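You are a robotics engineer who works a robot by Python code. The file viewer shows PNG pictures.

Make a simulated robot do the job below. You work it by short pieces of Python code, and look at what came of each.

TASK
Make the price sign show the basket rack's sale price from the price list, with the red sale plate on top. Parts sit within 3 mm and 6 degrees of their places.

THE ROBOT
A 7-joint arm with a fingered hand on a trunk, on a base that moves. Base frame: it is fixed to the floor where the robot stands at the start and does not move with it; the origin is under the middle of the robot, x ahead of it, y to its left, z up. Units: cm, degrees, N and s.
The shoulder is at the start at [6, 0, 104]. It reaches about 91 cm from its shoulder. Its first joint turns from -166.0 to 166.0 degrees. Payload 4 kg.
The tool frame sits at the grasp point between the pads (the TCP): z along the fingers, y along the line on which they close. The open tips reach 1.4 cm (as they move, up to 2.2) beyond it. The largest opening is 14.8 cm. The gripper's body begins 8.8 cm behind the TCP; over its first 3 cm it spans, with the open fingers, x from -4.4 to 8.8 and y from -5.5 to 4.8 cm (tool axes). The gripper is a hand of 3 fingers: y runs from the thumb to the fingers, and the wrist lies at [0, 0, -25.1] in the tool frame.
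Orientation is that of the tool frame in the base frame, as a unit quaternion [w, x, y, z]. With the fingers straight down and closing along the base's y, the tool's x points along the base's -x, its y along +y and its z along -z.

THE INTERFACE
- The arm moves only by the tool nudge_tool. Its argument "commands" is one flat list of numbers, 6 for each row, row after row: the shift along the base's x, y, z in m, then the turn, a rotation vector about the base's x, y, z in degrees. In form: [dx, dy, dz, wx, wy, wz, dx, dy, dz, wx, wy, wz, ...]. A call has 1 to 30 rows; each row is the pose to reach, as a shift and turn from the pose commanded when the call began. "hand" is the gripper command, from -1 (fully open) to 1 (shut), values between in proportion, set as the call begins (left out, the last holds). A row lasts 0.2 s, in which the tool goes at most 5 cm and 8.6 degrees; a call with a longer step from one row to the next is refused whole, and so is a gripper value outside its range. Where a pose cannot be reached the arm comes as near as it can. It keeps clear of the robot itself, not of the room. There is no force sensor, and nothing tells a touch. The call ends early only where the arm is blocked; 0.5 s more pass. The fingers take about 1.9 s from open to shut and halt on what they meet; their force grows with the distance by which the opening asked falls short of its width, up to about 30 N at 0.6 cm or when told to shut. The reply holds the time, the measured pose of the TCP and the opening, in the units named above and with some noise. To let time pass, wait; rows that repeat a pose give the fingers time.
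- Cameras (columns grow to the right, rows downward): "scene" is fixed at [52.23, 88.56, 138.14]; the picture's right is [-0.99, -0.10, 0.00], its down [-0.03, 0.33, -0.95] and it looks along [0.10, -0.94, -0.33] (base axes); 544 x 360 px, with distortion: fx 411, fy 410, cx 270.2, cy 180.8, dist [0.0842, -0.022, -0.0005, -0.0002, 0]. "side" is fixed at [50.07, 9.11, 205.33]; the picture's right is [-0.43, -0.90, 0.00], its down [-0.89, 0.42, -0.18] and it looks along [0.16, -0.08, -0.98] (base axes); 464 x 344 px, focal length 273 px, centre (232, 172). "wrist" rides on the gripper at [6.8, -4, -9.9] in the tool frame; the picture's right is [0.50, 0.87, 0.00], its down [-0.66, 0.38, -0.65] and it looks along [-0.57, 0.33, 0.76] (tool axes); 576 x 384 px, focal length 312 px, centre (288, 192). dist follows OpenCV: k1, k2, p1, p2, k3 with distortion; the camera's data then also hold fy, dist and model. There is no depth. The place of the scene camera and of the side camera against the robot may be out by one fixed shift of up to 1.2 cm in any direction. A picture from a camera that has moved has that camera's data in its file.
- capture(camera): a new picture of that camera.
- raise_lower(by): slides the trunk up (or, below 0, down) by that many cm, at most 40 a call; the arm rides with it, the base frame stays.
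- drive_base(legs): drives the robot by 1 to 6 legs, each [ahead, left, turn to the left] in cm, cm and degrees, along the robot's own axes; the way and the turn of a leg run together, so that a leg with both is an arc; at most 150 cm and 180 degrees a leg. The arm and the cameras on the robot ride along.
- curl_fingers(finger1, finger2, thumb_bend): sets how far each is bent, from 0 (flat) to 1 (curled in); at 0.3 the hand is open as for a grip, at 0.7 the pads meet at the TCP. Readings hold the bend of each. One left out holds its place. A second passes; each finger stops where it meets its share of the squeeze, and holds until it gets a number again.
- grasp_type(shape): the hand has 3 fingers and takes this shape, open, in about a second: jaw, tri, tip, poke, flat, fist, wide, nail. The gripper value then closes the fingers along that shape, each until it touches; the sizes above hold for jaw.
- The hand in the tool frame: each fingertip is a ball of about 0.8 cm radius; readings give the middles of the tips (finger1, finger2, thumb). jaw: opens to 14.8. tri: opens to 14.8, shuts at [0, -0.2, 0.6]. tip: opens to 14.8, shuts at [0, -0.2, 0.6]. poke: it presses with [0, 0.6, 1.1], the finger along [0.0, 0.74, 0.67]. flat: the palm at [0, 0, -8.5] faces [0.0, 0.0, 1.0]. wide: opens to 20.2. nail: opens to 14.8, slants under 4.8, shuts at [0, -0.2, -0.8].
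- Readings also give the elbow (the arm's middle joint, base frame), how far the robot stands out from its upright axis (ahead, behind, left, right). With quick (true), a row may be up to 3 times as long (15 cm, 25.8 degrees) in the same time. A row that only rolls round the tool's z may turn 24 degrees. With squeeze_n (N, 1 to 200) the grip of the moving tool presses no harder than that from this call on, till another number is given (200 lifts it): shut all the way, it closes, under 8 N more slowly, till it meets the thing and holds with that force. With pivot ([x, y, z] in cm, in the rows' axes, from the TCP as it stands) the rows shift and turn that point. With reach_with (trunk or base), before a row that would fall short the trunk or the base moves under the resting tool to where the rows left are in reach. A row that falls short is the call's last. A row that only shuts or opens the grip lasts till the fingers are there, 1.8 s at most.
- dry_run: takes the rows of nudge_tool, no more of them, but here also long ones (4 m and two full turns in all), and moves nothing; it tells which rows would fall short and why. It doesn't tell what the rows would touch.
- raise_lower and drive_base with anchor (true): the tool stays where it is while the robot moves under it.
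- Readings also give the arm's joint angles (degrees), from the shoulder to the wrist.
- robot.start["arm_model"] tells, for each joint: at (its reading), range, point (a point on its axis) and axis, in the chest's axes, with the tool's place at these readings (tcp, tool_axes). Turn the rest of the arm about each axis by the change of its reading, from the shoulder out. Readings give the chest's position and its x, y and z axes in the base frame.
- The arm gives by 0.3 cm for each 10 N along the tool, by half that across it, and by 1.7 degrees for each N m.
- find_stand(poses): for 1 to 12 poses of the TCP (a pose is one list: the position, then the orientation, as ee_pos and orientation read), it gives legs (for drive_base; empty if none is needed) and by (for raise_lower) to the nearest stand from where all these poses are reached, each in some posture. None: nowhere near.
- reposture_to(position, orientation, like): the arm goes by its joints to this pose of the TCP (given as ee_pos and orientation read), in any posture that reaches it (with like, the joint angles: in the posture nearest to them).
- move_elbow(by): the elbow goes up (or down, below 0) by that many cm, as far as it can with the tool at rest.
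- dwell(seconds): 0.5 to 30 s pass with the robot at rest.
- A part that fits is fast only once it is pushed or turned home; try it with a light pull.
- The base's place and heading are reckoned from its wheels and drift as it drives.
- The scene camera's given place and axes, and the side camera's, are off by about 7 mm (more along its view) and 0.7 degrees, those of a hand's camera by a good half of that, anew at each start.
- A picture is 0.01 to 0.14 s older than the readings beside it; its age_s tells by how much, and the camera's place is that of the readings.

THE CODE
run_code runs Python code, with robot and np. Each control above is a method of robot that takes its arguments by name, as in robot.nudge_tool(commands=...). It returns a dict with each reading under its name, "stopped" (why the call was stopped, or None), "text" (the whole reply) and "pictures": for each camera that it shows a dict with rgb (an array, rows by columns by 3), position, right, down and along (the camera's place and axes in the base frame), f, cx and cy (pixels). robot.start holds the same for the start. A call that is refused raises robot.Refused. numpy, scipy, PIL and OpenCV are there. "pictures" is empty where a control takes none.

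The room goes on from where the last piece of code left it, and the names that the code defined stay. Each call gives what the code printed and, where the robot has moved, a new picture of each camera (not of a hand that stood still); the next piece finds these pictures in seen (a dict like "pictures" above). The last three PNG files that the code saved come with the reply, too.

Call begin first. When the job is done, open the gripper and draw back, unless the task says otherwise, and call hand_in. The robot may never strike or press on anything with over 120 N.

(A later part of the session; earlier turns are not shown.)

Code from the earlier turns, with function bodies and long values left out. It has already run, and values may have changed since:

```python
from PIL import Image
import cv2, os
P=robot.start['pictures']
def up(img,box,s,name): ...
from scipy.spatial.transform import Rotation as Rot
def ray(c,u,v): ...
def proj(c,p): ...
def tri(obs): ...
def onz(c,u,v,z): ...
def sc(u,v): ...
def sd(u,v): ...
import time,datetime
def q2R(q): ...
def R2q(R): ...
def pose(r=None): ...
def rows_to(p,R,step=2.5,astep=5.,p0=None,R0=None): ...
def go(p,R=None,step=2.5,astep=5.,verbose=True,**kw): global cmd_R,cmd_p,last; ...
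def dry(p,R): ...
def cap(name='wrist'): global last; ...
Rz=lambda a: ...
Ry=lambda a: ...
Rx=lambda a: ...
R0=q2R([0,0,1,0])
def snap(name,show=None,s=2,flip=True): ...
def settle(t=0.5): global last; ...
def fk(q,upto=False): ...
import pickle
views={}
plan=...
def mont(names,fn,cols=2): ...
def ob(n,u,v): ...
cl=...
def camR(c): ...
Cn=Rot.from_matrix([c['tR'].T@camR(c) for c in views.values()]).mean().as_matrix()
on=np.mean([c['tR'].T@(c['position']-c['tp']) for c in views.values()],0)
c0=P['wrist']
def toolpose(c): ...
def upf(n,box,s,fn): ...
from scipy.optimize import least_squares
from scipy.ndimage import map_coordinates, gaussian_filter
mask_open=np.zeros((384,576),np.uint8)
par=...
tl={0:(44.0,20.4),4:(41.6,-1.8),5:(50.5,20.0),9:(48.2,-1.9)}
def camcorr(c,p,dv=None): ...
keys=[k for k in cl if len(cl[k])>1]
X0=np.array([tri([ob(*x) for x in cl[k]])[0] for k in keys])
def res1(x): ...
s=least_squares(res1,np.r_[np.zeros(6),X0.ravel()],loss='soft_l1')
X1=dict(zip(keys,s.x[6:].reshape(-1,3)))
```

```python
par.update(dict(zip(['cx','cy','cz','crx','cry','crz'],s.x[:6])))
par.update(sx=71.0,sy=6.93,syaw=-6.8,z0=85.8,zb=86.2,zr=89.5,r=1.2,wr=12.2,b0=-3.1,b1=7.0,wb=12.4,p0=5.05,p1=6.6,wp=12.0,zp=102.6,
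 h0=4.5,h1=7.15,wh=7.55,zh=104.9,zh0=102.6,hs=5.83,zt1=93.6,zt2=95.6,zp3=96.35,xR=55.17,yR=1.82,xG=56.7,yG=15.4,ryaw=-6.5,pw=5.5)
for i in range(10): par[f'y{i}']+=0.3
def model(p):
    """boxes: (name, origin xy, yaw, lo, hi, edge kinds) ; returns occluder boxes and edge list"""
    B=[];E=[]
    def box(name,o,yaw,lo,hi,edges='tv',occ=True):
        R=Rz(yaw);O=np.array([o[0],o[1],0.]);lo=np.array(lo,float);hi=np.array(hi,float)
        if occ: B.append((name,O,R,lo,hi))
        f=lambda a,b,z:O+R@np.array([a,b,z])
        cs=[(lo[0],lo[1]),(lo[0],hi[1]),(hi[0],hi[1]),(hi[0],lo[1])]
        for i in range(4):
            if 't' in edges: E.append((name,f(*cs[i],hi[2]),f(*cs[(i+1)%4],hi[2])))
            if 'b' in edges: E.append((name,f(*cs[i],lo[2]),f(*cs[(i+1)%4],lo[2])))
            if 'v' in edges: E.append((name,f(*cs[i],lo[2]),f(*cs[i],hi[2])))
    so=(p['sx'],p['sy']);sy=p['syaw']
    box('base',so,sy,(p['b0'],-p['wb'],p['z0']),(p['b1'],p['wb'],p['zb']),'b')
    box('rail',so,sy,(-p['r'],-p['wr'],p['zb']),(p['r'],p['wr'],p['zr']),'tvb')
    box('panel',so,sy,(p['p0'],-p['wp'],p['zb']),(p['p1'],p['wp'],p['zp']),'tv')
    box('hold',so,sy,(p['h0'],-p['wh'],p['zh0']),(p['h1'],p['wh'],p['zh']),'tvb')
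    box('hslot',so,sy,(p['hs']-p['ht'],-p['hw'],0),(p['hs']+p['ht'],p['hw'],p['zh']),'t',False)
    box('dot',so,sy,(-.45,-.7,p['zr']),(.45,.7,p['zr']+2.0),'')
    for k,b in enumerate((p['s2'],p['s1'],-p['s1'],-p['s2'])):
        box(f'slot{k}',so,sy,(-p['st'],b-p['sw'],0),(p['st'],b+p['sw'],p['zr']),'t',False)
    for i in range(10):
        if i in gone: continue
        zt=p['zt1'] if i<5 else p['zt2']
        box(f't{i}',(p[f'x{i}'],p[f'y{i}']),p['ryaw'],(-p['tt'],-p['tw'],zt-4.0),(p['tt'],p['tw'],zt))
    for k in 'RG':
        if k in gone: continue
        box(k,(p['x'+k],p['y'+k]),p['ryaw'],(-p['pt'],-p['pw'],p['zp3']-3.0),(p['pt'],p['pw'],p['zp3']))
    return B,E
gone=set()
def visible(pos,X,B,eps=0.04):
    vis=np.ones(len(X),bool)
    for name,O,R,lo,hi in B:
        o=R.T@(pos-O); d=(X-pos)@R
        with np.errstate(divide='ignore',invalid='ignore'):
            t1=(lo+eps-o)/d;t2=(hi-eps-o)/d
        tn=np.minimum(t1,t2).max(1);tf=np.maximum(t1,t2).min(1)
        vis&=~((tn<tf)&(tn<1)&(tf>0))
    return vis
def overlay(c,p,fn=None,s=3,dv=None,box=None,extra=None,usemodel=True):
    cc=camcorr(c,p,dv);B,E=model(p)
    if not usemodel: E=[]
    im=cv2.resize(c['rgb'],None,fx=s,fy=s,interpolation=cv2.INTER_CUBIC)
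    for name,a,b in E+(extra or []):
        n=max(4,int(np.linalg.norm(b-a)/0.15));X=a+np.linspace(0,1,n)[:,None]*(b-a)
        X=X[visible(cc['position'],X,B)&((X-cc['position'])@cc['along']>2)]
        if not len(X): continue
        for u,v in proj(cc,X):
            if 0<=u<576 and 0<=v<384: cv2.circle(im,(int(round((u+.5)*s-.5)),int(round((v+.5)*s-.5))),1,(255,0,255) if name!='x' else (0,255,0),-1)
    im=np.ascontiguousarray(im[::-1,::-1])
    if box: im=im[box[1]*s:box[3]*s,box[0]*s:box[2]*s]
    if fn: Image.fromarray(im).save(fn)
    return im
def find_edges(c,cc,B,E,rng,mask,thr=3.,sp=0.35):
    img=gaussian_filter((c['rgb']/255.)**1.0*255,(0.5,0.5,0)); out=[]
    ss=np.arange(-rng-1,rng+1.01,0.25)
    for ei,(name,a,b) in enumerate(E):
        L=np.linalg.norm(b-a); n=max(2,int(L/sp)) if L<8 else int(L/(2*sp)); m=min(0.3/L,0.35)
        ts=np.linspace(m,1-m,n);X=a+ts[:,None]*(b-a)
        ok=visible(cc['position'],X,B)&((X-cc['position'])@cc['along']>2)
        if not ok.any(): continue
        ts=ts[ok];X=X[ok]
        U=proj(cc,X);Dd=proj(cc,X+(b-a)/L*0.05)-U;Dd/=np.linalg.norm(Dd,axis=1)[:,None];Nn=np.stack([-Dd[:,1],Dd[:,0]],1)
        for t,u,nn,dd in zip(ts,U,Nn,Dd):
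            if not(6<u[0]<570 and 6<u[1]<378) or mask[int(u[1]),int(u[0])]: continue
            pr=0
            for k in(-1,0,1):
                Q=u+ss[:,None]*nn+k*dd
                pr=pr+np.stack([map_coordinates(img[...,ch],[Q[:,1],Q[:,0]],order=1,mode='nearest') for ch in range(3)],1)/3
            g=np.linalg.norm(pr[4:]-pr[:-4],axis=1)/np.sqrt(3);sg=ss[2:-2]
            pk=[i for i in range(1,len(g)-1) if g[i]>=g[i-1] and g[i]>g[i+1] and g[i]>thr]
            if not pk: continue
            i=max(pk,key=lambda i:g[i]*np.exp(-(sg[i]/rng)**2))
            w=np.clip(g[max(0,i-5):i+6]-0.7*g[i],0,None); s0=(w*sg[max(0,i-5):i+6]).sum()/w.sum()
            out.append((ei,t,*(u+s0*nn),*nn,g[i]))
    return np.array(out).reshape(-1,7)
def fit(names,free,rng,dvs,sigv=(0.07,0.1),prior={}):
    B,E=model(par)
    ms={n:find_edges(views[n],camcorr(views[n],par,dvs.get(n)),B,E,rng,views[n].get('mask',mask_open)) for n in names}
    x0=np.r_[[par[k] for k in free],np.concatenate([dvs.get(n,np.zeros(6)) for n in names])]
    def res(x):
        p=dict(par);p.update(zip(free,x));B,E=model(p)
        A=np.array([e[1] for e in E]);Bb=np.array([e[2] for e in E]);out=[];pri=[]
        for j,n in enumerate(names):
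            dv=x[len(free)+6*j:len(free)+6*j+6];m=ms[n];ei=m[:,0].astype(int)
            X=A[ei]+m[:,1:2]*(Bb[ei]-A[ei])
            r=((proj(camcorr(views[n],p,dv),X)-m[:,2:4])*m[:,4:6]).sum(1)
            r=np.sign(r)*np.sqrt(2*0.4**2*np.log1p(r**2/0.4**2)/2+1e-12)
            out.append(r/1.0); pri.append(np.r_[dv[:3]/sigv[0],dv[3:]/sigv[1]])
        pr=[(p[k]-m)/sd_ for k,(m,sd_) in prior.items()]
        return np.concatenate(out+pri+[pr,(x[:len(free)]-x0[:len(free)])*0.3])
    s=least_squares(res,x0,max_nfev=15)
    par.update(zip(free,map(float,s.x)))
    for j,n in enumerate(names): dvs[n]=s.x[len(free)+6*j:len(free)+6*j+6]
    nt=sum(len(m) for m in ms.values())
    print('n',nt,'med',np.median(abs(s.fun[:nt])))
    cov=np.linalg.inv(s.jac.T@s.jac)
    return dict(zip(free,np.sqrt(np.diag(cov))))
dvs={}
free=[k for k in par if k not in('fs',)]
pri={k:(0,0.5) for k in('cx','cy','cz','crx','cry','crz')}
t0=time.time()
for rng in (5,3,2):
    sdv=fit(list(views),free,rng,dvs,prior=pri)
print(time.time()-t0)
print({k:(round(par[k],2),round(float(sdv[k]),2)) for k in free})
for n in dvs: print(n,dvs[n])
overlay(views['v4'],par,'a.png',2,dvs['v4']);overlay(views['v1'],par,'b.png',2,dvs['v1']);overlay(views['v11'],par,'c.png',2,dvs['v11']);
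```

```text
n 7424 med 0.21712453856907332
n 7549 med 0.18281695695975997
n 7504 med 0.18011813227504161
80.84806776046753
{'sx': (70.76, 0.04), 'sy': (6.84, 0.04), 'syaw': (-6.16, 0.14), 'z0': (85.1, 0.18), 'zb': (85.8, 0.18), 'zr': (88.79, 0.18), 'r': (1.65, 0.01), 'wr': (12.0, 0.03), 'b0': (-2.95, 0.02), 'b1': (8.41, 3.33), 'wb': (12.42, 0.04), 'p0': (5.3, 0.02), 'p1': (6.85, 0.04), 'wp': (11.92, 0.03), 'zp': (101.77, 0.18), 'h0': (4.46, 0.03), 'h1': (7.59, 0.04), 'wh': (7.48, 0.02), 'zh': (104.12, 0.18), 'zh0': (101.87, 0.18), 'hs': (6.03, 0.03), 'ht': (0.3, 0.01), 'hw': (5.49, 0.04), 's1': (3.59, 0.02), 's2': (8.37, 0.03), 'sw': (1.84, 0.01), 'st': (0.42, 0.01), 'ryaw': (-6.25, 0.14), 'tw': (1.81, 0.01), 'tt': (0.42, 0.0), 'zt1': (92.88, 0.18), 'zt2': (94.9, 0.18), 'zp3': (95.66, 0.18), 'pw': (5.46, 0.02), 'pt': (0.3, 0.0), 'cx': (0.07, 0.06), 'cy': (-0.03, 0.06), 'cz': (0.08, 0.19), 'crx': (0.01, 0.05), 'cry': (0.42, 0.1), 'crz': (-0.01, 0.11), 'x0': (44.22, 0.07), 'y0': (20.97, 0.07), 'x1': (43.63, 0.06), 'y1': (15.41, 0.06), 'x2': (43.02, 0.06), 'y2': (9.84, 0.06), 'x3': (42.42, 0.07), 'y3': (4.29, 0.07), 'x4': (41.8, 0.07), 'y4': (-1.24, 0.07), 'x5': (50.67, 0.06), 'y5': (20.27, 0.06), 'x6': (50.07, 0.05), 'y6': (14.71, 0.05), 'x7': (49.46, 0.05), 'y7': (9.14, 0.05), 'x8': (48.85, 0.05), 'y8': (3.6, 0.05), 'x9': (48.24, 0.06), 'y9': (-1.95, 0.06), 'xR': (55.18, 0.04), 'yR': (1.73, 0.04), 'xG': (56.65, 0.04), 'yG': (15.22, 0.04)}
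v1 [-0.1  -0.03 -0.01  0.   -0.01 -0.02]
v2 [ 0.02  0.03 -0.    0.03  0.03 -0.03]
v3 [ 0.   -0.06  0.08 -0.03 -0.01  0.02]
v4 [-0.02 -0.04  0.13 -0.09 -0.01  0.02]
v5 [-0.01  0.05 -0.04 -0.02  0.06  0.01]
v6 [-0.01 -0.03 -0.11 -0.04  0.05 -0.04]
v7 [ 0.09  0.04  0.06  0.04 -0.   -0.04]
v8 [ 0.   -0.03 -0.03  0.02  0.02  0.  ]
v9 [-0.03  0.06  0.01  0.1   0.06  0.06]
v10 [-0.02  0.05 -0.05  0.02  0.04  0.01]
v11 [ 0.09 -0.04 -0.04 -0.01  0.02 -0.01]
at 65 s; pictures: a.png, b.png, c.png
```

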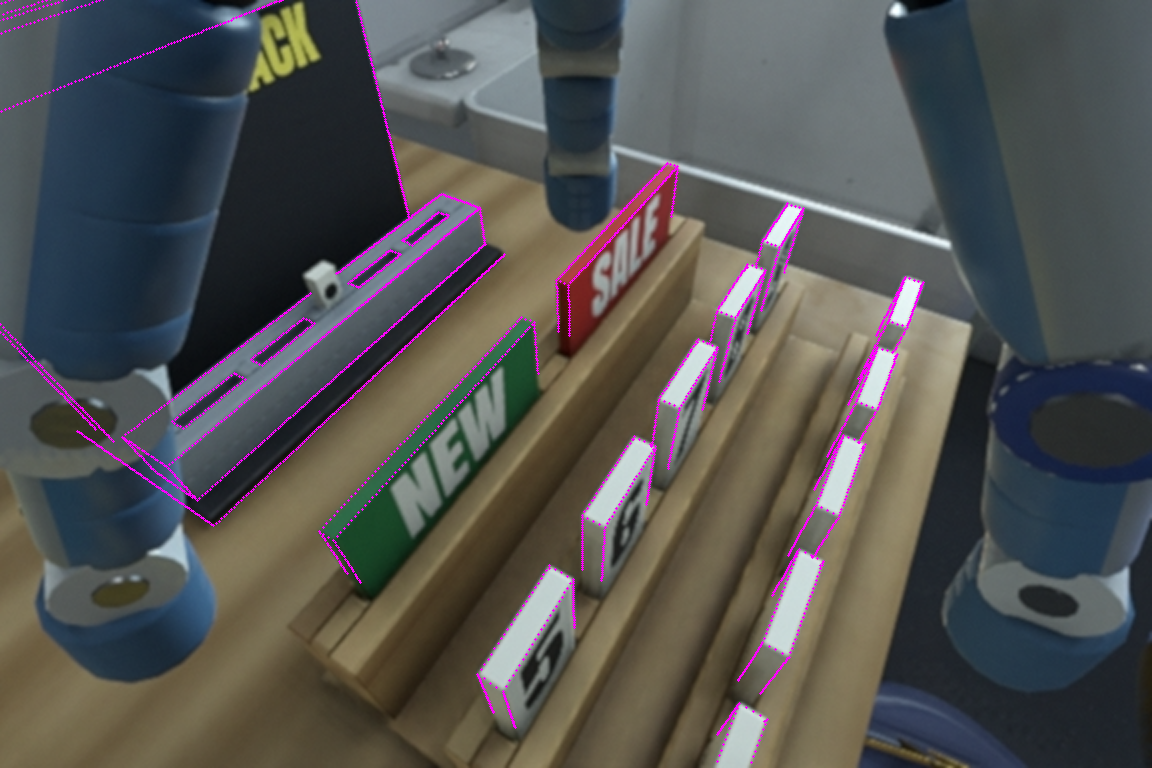

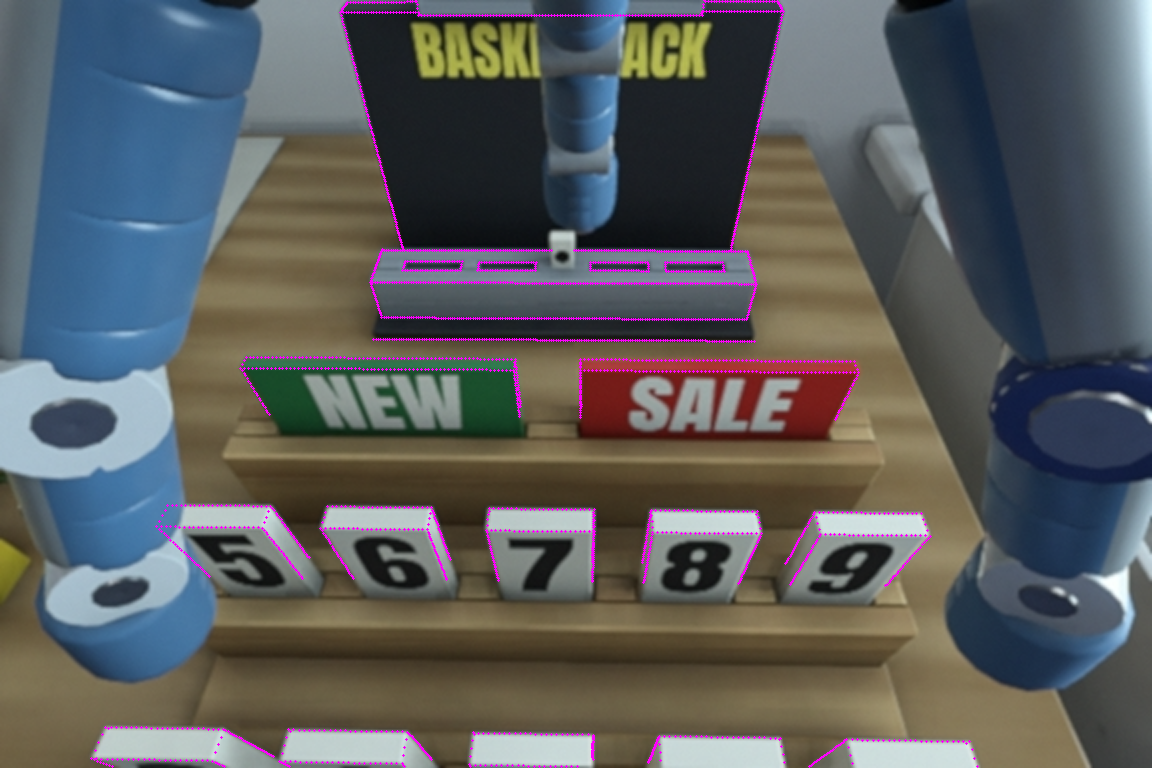

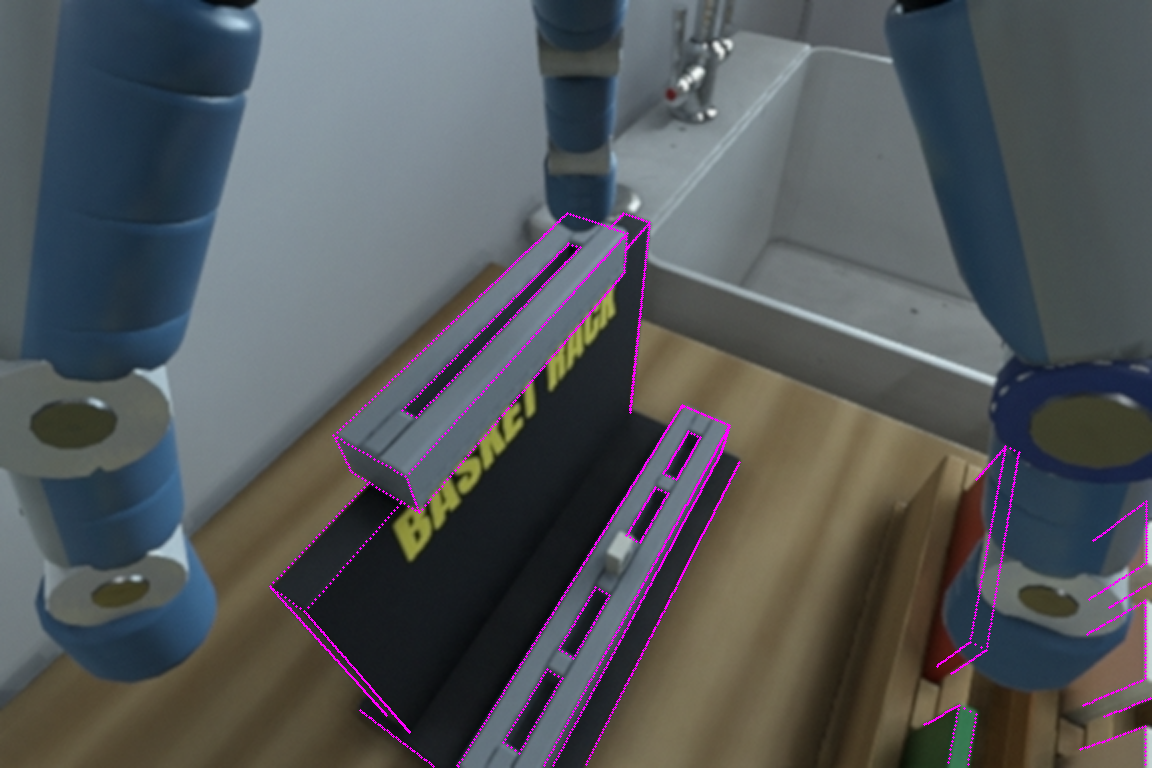

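```python
pickle.dump((par,dvs),open('par.pkl','wb'))
YAW=-6.2
Tn=Rz(YAW); nvec,tvec,zvec=Tn[:,0],Tn[:,1],np.array([0,0,1.])
RA=Rz(-90+YAW)@R0
def tilt(a): return Rot.from_rotvec(-tvec*a,degrees=True).as_matrix()@RA   # fingers point forward by a degrees
print(tilt(10))
go([55,14,118],RA,hand=0.5)
r=robot.reposture_to(position=[55,14,118],orientation=[float(x) for x in R2q(RA)],like=[-6,15,0,95,0,70,-80+80]); last=r; print(r['text'])
cmd_p,cmd_R=np.array([55,14,118.]),RA
go([55,30,116],RA); settle(0.7)
cs=cap('scene'); cd=cap('side')
u,v=proj(cs,cmd_p)[0]; print(u,v)
def grid_on(c,box,s,fn,pts):
    x0,y0,x1,y1=box
    im=cv2.resize(c['rgb'][y0:y1,x0:x1],None,fx=s,fy=s,interpolation=cv2.INTER_CUBIC)
    for u,v in proj(c,pts): cv2.circle(im,(int((u-x0)*s),int((v-y0)*s)),2,(255,0,0),-1)
    Image.fromarray(im).save(fn)
pts=[cmd_p+RA@np.array([0,y,z]) for y in (-4.8,0,4.8) for z in (0,-4.4,-8.8,-11.8)]
grid_on(cs,(int(u)-60,max(0,int(v)-130),int(u)+60,int(v)+20),7,'a.png',pts)
u,v=proj(cd,cmd_p)[0]; up(cd['rgb'],(int(u)-50,int(v)-50,int(u)+50,int(v)+50),8,'b.png')
print(last['text'])
```

```text
[[ 0.11  0.98  0.17]
 [ 0.99 -0.11 -0.02]
 [ 0.    0.17 -0.98]]
at [ 55.12  13.97 117.96] err [ 0.12 -0.03 -0.04] aerr [0.25 0.07 0.29] open 4.82 t 66.8
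clock: 70.3
ee_pos: [54.88, 14.05, 117.91]
orientation: [0.0, 0.744, 0.669, 0.002]
opening: 3.62
shape: jaw
bend: [0.6, 0.6, 0.6]
fingertips: [[2.18, 1.23, 0.59], [-2.29, 1.27, 0.58], [0.01, -2.57, 0.6]]
joint angles: [-18.8, 7.3, -14.5, 96.2, 2.1, 76.5, 10.1]
elbow: [22.69, 11.18, 147.03]
trunk travel left (down, up): [-57.5, 1.5]
robot x, y, heading: [9.0, 10.15, -0.2]
stands out: [50.9, 35.3, 33.2, 31.9]
chest position: [8.9, 9.87, 114.01]
chest axes: [[1.0, 0.0022, 0.0], [-0.0022, 1.0, -0.0002], [0.0, 0.0002, 1.0]]
at [ 54.78  29.91 115.83] err [-0.22 -0.09 -0.17] aerr [-0.17 -0.15 -0.12] open 3.62 t 72.2
290.9946116959533 192.49078952428354
clock: 72.9
ee_pos: [54.79, 29.96, 115.79]
orientation: [0.001, 0.745, 0.667, 0.001]
opening: 3.62
shape: jaw
bend: [0.6, 0.6, 0.6]
fingertips: [[2.18, 1.23, 0.59], [-2.29, 1.27, 0.58], [0.01, -2.57, 0.6]]
joint angles: [-27.9, 15.2, -1.4, 89.5, 0.3, 75.2, 32.7]
elbow: [25.99, 15.51, 145.87]
trunk travel left (down, up): [-57.5, 1.5]
robot x, y, heading: [9.0, 10.15, -0.2]
stands out: [50.9, 35.3, 33.2, 31.9]
chest position: [8.9, 9.87, 114.02]
chest axes: [[1.0, 0.0022, 0.0], [-0.0022, 1.0, -0.0001], [0.0, 0.0001, 1.0]]
at 73 s; pictures: scene, wrist, side, a.png, b.png
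```

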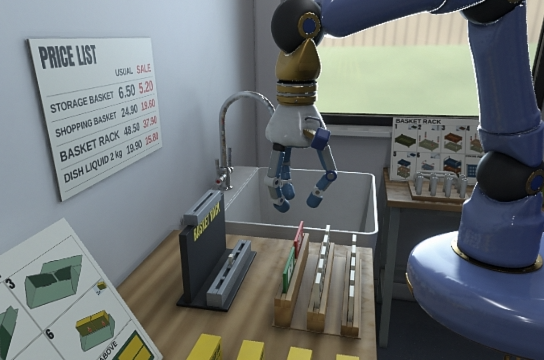

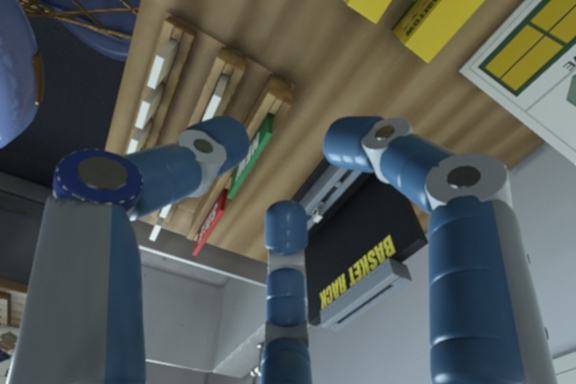

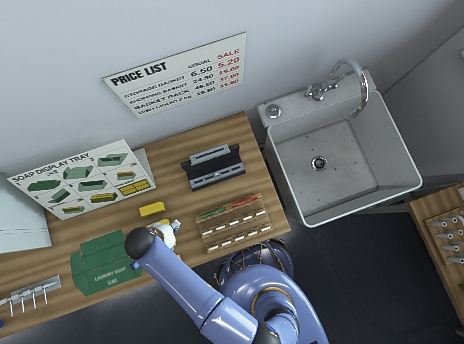

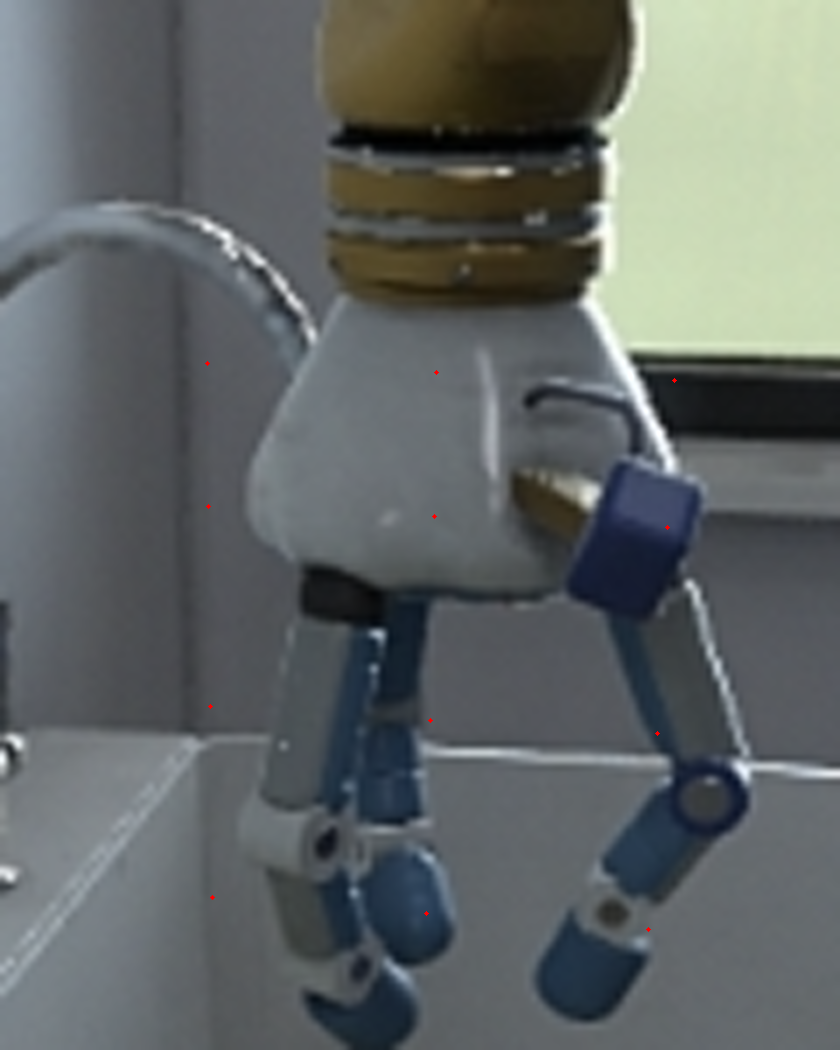

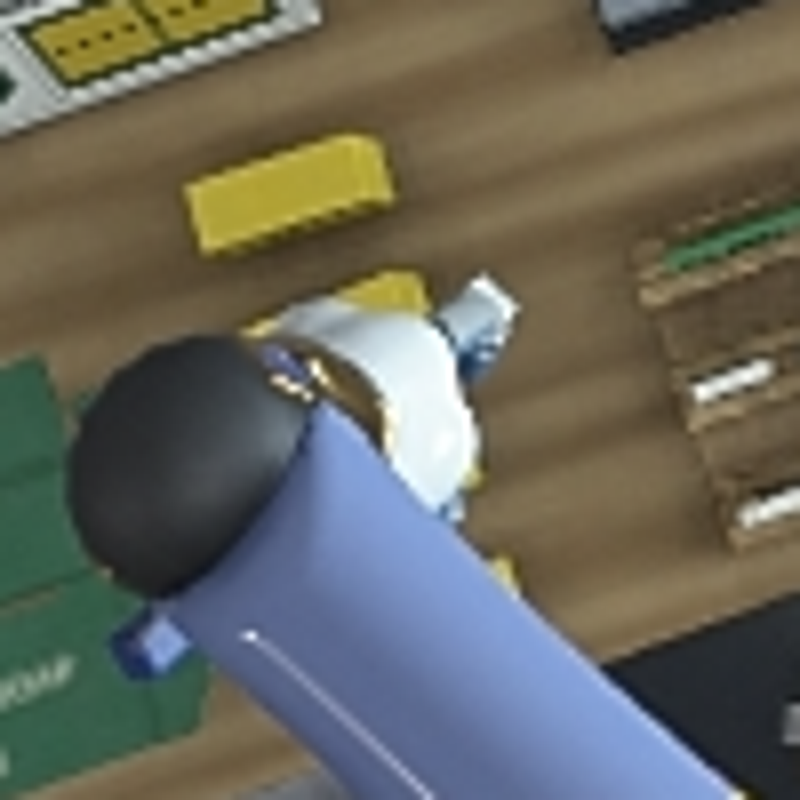

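```python
mask_half=np.zeros((384,576),np.uint8)
cv2.fillPoly(mask_half,[np.array([(15,384),(48,190),(55,155),(85,143),(130,150),(175,135),(195,115),(235,110),(255,140),(245,168),(200,200),(150,220),(152,384)]),
 np.array([(565,384),(520,210),(515,165),(480,148),(450,150),(412,115),(340,110),(318,135),(325,165),(375,182),(424,215),(424,384)]),
 np.array([(259,210),(275,195),(297,195),(313,210),(316,384),(256,384)])],1)
def localize(c,mask,rngs=(6,3,2),sig=(0.25,0.25),dv0=None,skip=()):
    dv=np.zeros(6) if dv0 is None else dv0.copy(); B,E=model(par)
    E=[e for e in E if e[0] not in skip]
    A=np.array([e[1] for e in E]);Bb=np.array([e[2] for e in E])
    for rng in rngs:
        m=find_edges(c,camcorr(c,par,dv),B,E,rng,mask); ei=m[:,0].astype(int); X=A[ei]+m[:,1:2]*(Bb[ei]-A[ei])
        def res(x):
            r=((proj(camcorr(c,par,x),X)-m[:,2:4])*m[:,4:6]).sum(1); k=0.4 if rng<5 else 1.0
            return np.r_[np.sign(r)*np.sqrt(k*k*np.log1p(r**2/k/k)+1e-12),(x[:3]-bias[:3])/sig[0],(x[3:]-bias[3:])/sig[1]]
        s=least_squares(res,dv);dv=s.x
    tp,tR=toolpose(c)
    c['dv']=dv; c['P']=tp+dv[:3]; c['R']=Rot.from_rotvec(dv[3:],degrees=True).as_matrix()@tR
    sd_=np.sqrt(np.diag(np.linalg.inv(s.jac.T@s.jac)))
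    print('loc n',len(m),'med %.2f'%np.median(abs(s.fun[:-6])),'dv',dv,'sd',sd_[:3],'| true-cmd',Tn.T@(c['P']-cmd_p),Tn.T@Rot.from_matrix(c['R']@cmd_R.T).as_rotvec(degrees=True))
    return c
bias=np.zeros(6)
TH=9.; RT=tilt(TH); g_t=np.array([0,-0.4,0.55])
def tileG(i,depth=1.3): return np.array([par[f'x{i}'],par[f'y{i}'],(par['zt1'] if i<5 else par['zt2'])-depth])
G=tileG(0); pg=G-RT@g_t; print(pg,dry(pg,RT))
go(pg+[0,0,12],RT); go(pg+[0,0,4],RT,step=1.5); settle(0.7)
c=localize(cap(),mask_half); overlay(c,par,'a.png',2,c['dv']); print(last['joint angles'])
```

```text
[44.53 20.94 92.19] every row is in reach
fingertips at the last pose, as now bent (base frame): [[46.1, 23.0, 91.8], [45.7, 18.5, 91.8], [42.1, 21.2, 91.2]]
at [ 44.41  20.81 104.22] err [-0.12 -0.13  0.03] aerr [-0.01  0.07  0.18] open 3.62 t 74.8
at [44.55 20.9  96.08] err [ 0.02 -0.04 -0.11] aerr [-0.17  0.24  0.25] open 3.62 t 76.4
loc n 573 med 0.22 dv [ 0.06  0.03  0.19 -0.1   0.05 -0.06] sd [0.01 0.02 0.02] | true-cmd [ 0.04  0.09 -0.02] [-0.07  0.3   0.15]
[-26.4, 8.2, -2.6, 140.8, -10.1, 23.6, 39.0]
at 77 s; pictures: scene, wrist, side, a.png
```

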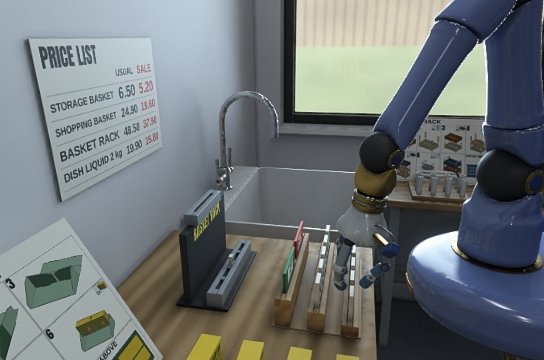

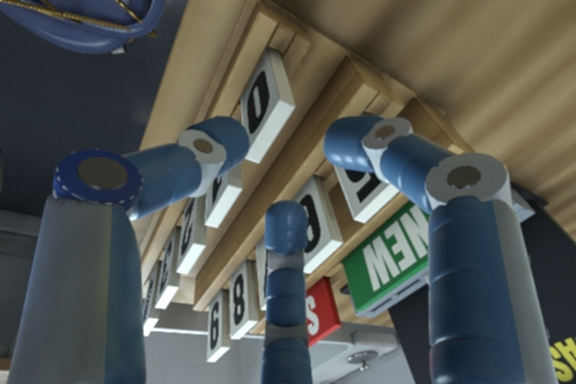

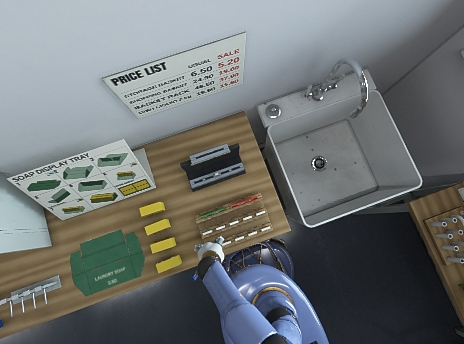

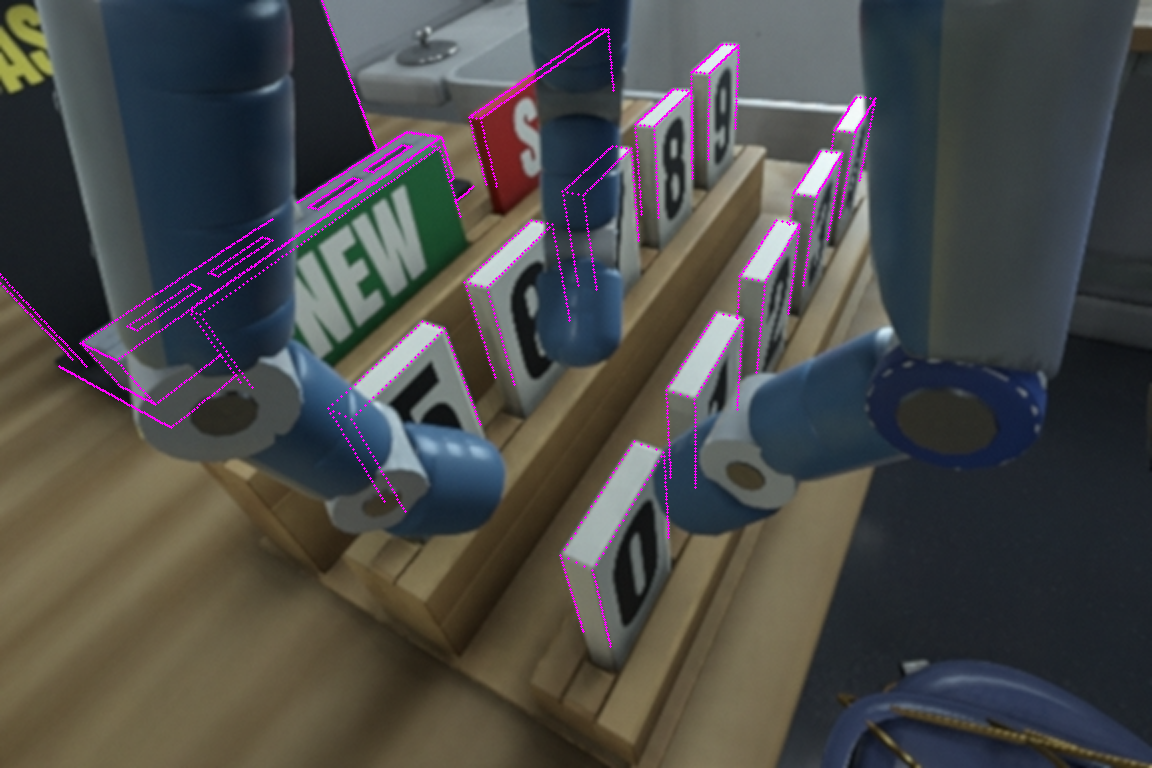

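```python
go(pg,RT,step=1.0); settle(0.7)
c=localize(cap(),mask_half); overlay(c,par,'a.png',2,c['dv']); print(last['joint angles'],last['fingertips'])
pre0=c
```

```text
at [44.51 21.02 91.98] err [-0.02  0.08 -0.21] aerr [-0.17  0.24  0.25] open 3.62 t 78.3
loc n 418 med 0.23 dv [-0.05  0.11  0.01 -0.12 -0.02 -0.06] sd [0.01 0.01 0.01] | true-cmd [-0.    0.13 -0.12] [-0.14  0.12  0.15]
[-28.0, 15.7, -4.2, 142.2, -12.9, 14.9, 42.4] [[2.18, 1.23, 0.59], [-2.29, 1.27, 0.58], [0.01, -2.57, 0.6]]
at 79 s; pictures: scene, wrist, side, a.png
```

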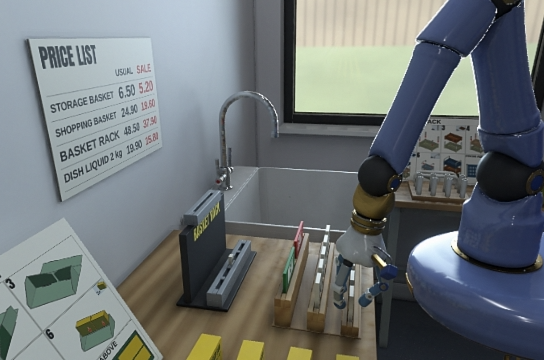

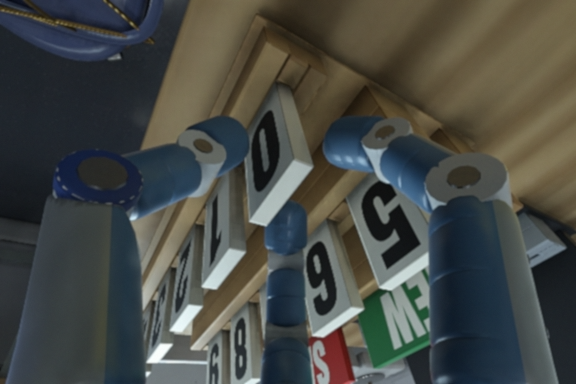

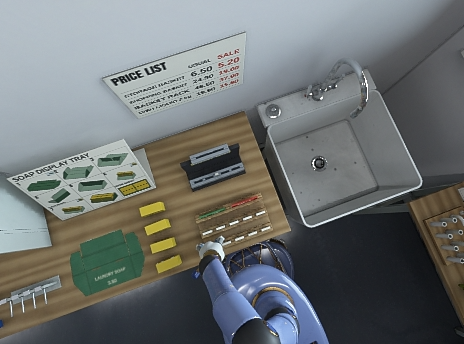

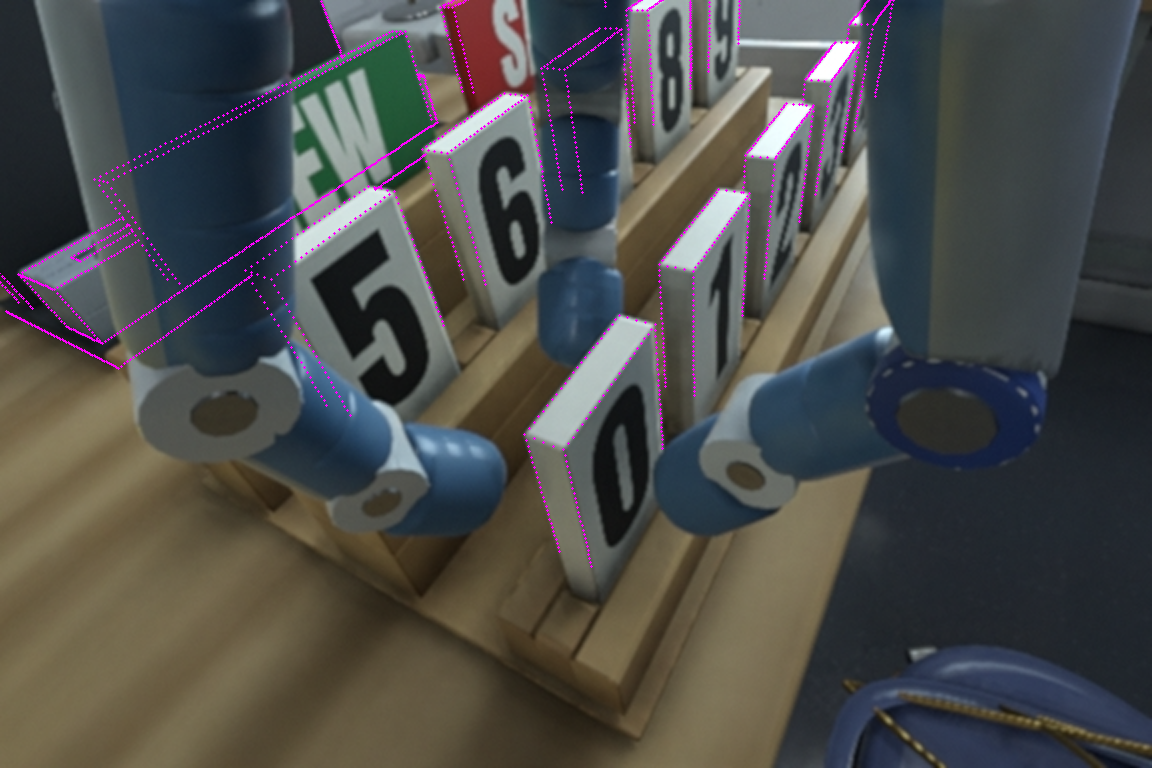

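```python
def hold(n=1,**kw):
    global last
    last=robot.nudge_tool(commands=[0.]*6*n,**kw); print('open',last['opening'],last['fingertips'],last['bend'],last['stopped']); return last
go(pg-0.12*tvec+0.1*zvec,RT)
hold(1,hand=1,squeeze_n=8); settle(1.0); print(last['text'])
c=cap(); upf(c,(130,60,450,384),3,'a.png'); g0=c
```

```text
at [44.61 20.82 92.19] err [ 0.09  0.   -0.1 ] aerr [-0.    0.23  0.18] open 3.62 t 79.6
open 1.21 [[1.33, 0.74, 0.63], [-1.05, 0.64, 0.62], [-0.04, -1.57, 0.61]] [0.66, 0.67, 0.67] None
clock: 82.1
ee_pos: [44.58, 20.82, 92.18]
orientation: [0.056, 0.741, 0.667, 0.05]
opening: 1.05
shape: jaw
bend: [0.7, 0.7, 0.67]
fingertips: [[0.64, 0.67, 0.38], [-0.76, 0.63, 0.42], [-0.04, -1.32, 0.58]]
joint angles: [-27.5, 15.4, -4.0, 142.2, -12.7, 15.2, 41.9]
elbow: [26.05, 15.68, 145.59]
trunk travel left (down, up): [-57.5, 1.5]
robot x, y, heading: [9.0, 10.15, -0.2]
stands out: [39.1, 35.3, 33.2, 31.9]
chest position: [8.89, 9.87, 114.02]
chest axes: [[1.0, 0.0022, 0.0001], [-0.0022, 1.0, -0.0001], [-0.0001, 0.0001, 1.0]]
at 82 s; pictures: scene, wrist, side, a.png
```

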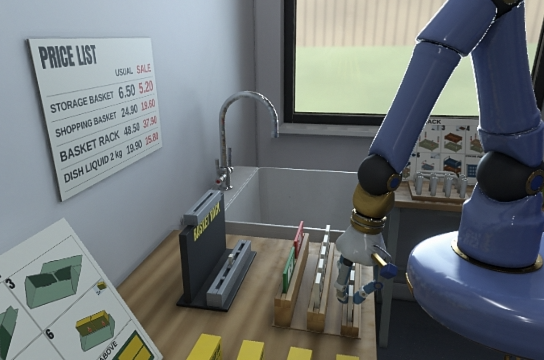

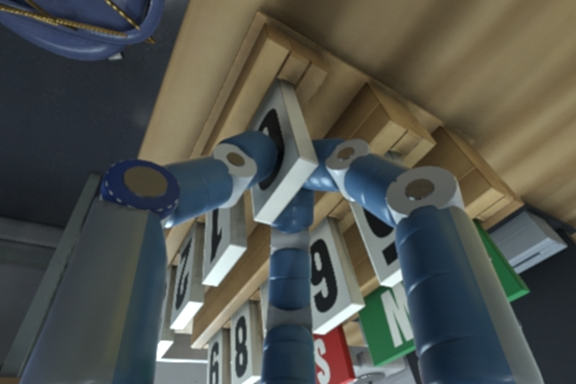

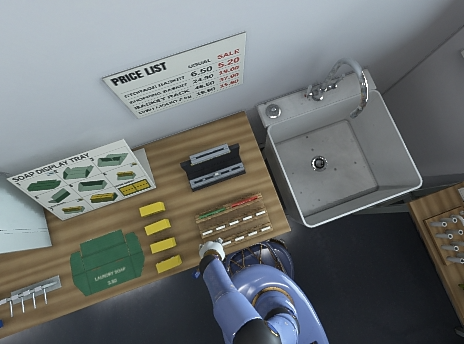

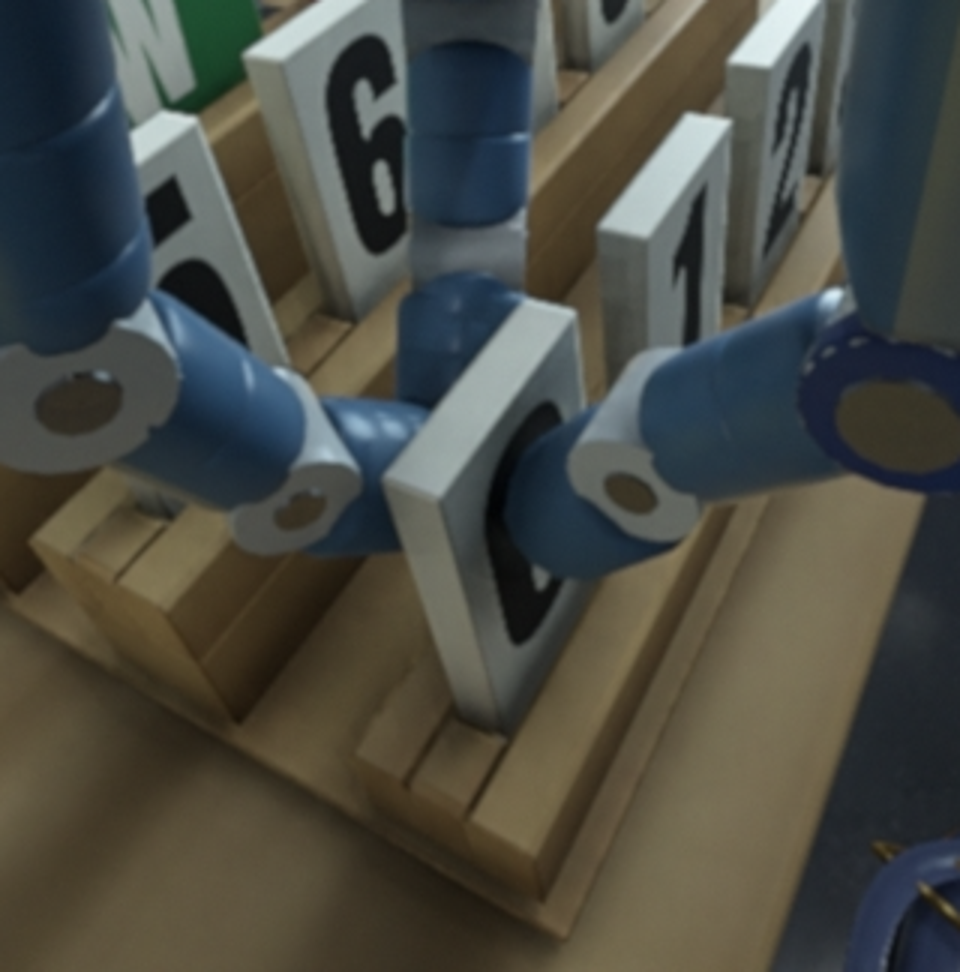

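```python
p_grip=cmd_p.copy()
go(p_grip+[0,0,1.5],RT,step=0.3); settle(0.5); c1=cap(); print(last['fingertips'])
go(p_grip+[0,0,4.5],RT,step=0.5); settle(0.7); c2=cap(); print(last['fingertips'])
upf(c1,(200,140,380,340),5,'a.png');upf(c2,(200,140,380,340),5,'b.png')
cs=cap('scene'); up(cs['rgb'],(300,210,410,345),7,'c.png')
```

```text
at [44.51 20.9  93.65] err [-0.01  0.08 -0.14] aerr [0.01 0.39 0.1 ] open 1.05 t 83.3
[[0.7, 0.66, 0.34], [-0.76, 0.63, 0.42], [-0.04, -1.32, 0.58]]
at [44.44 20.83 96.76] err [-0.08  0.01 -0.03] aerr [-0.02  0.07  0.27] open 1.04 t 85.4
[[0.7, 0.66, 0.34], [-0.67, 0.66, 0.36], [0.0, -1.38, 0.59]]
at 86 s; pictures: scene, wrist, side, a.png, b.png, c.png
```

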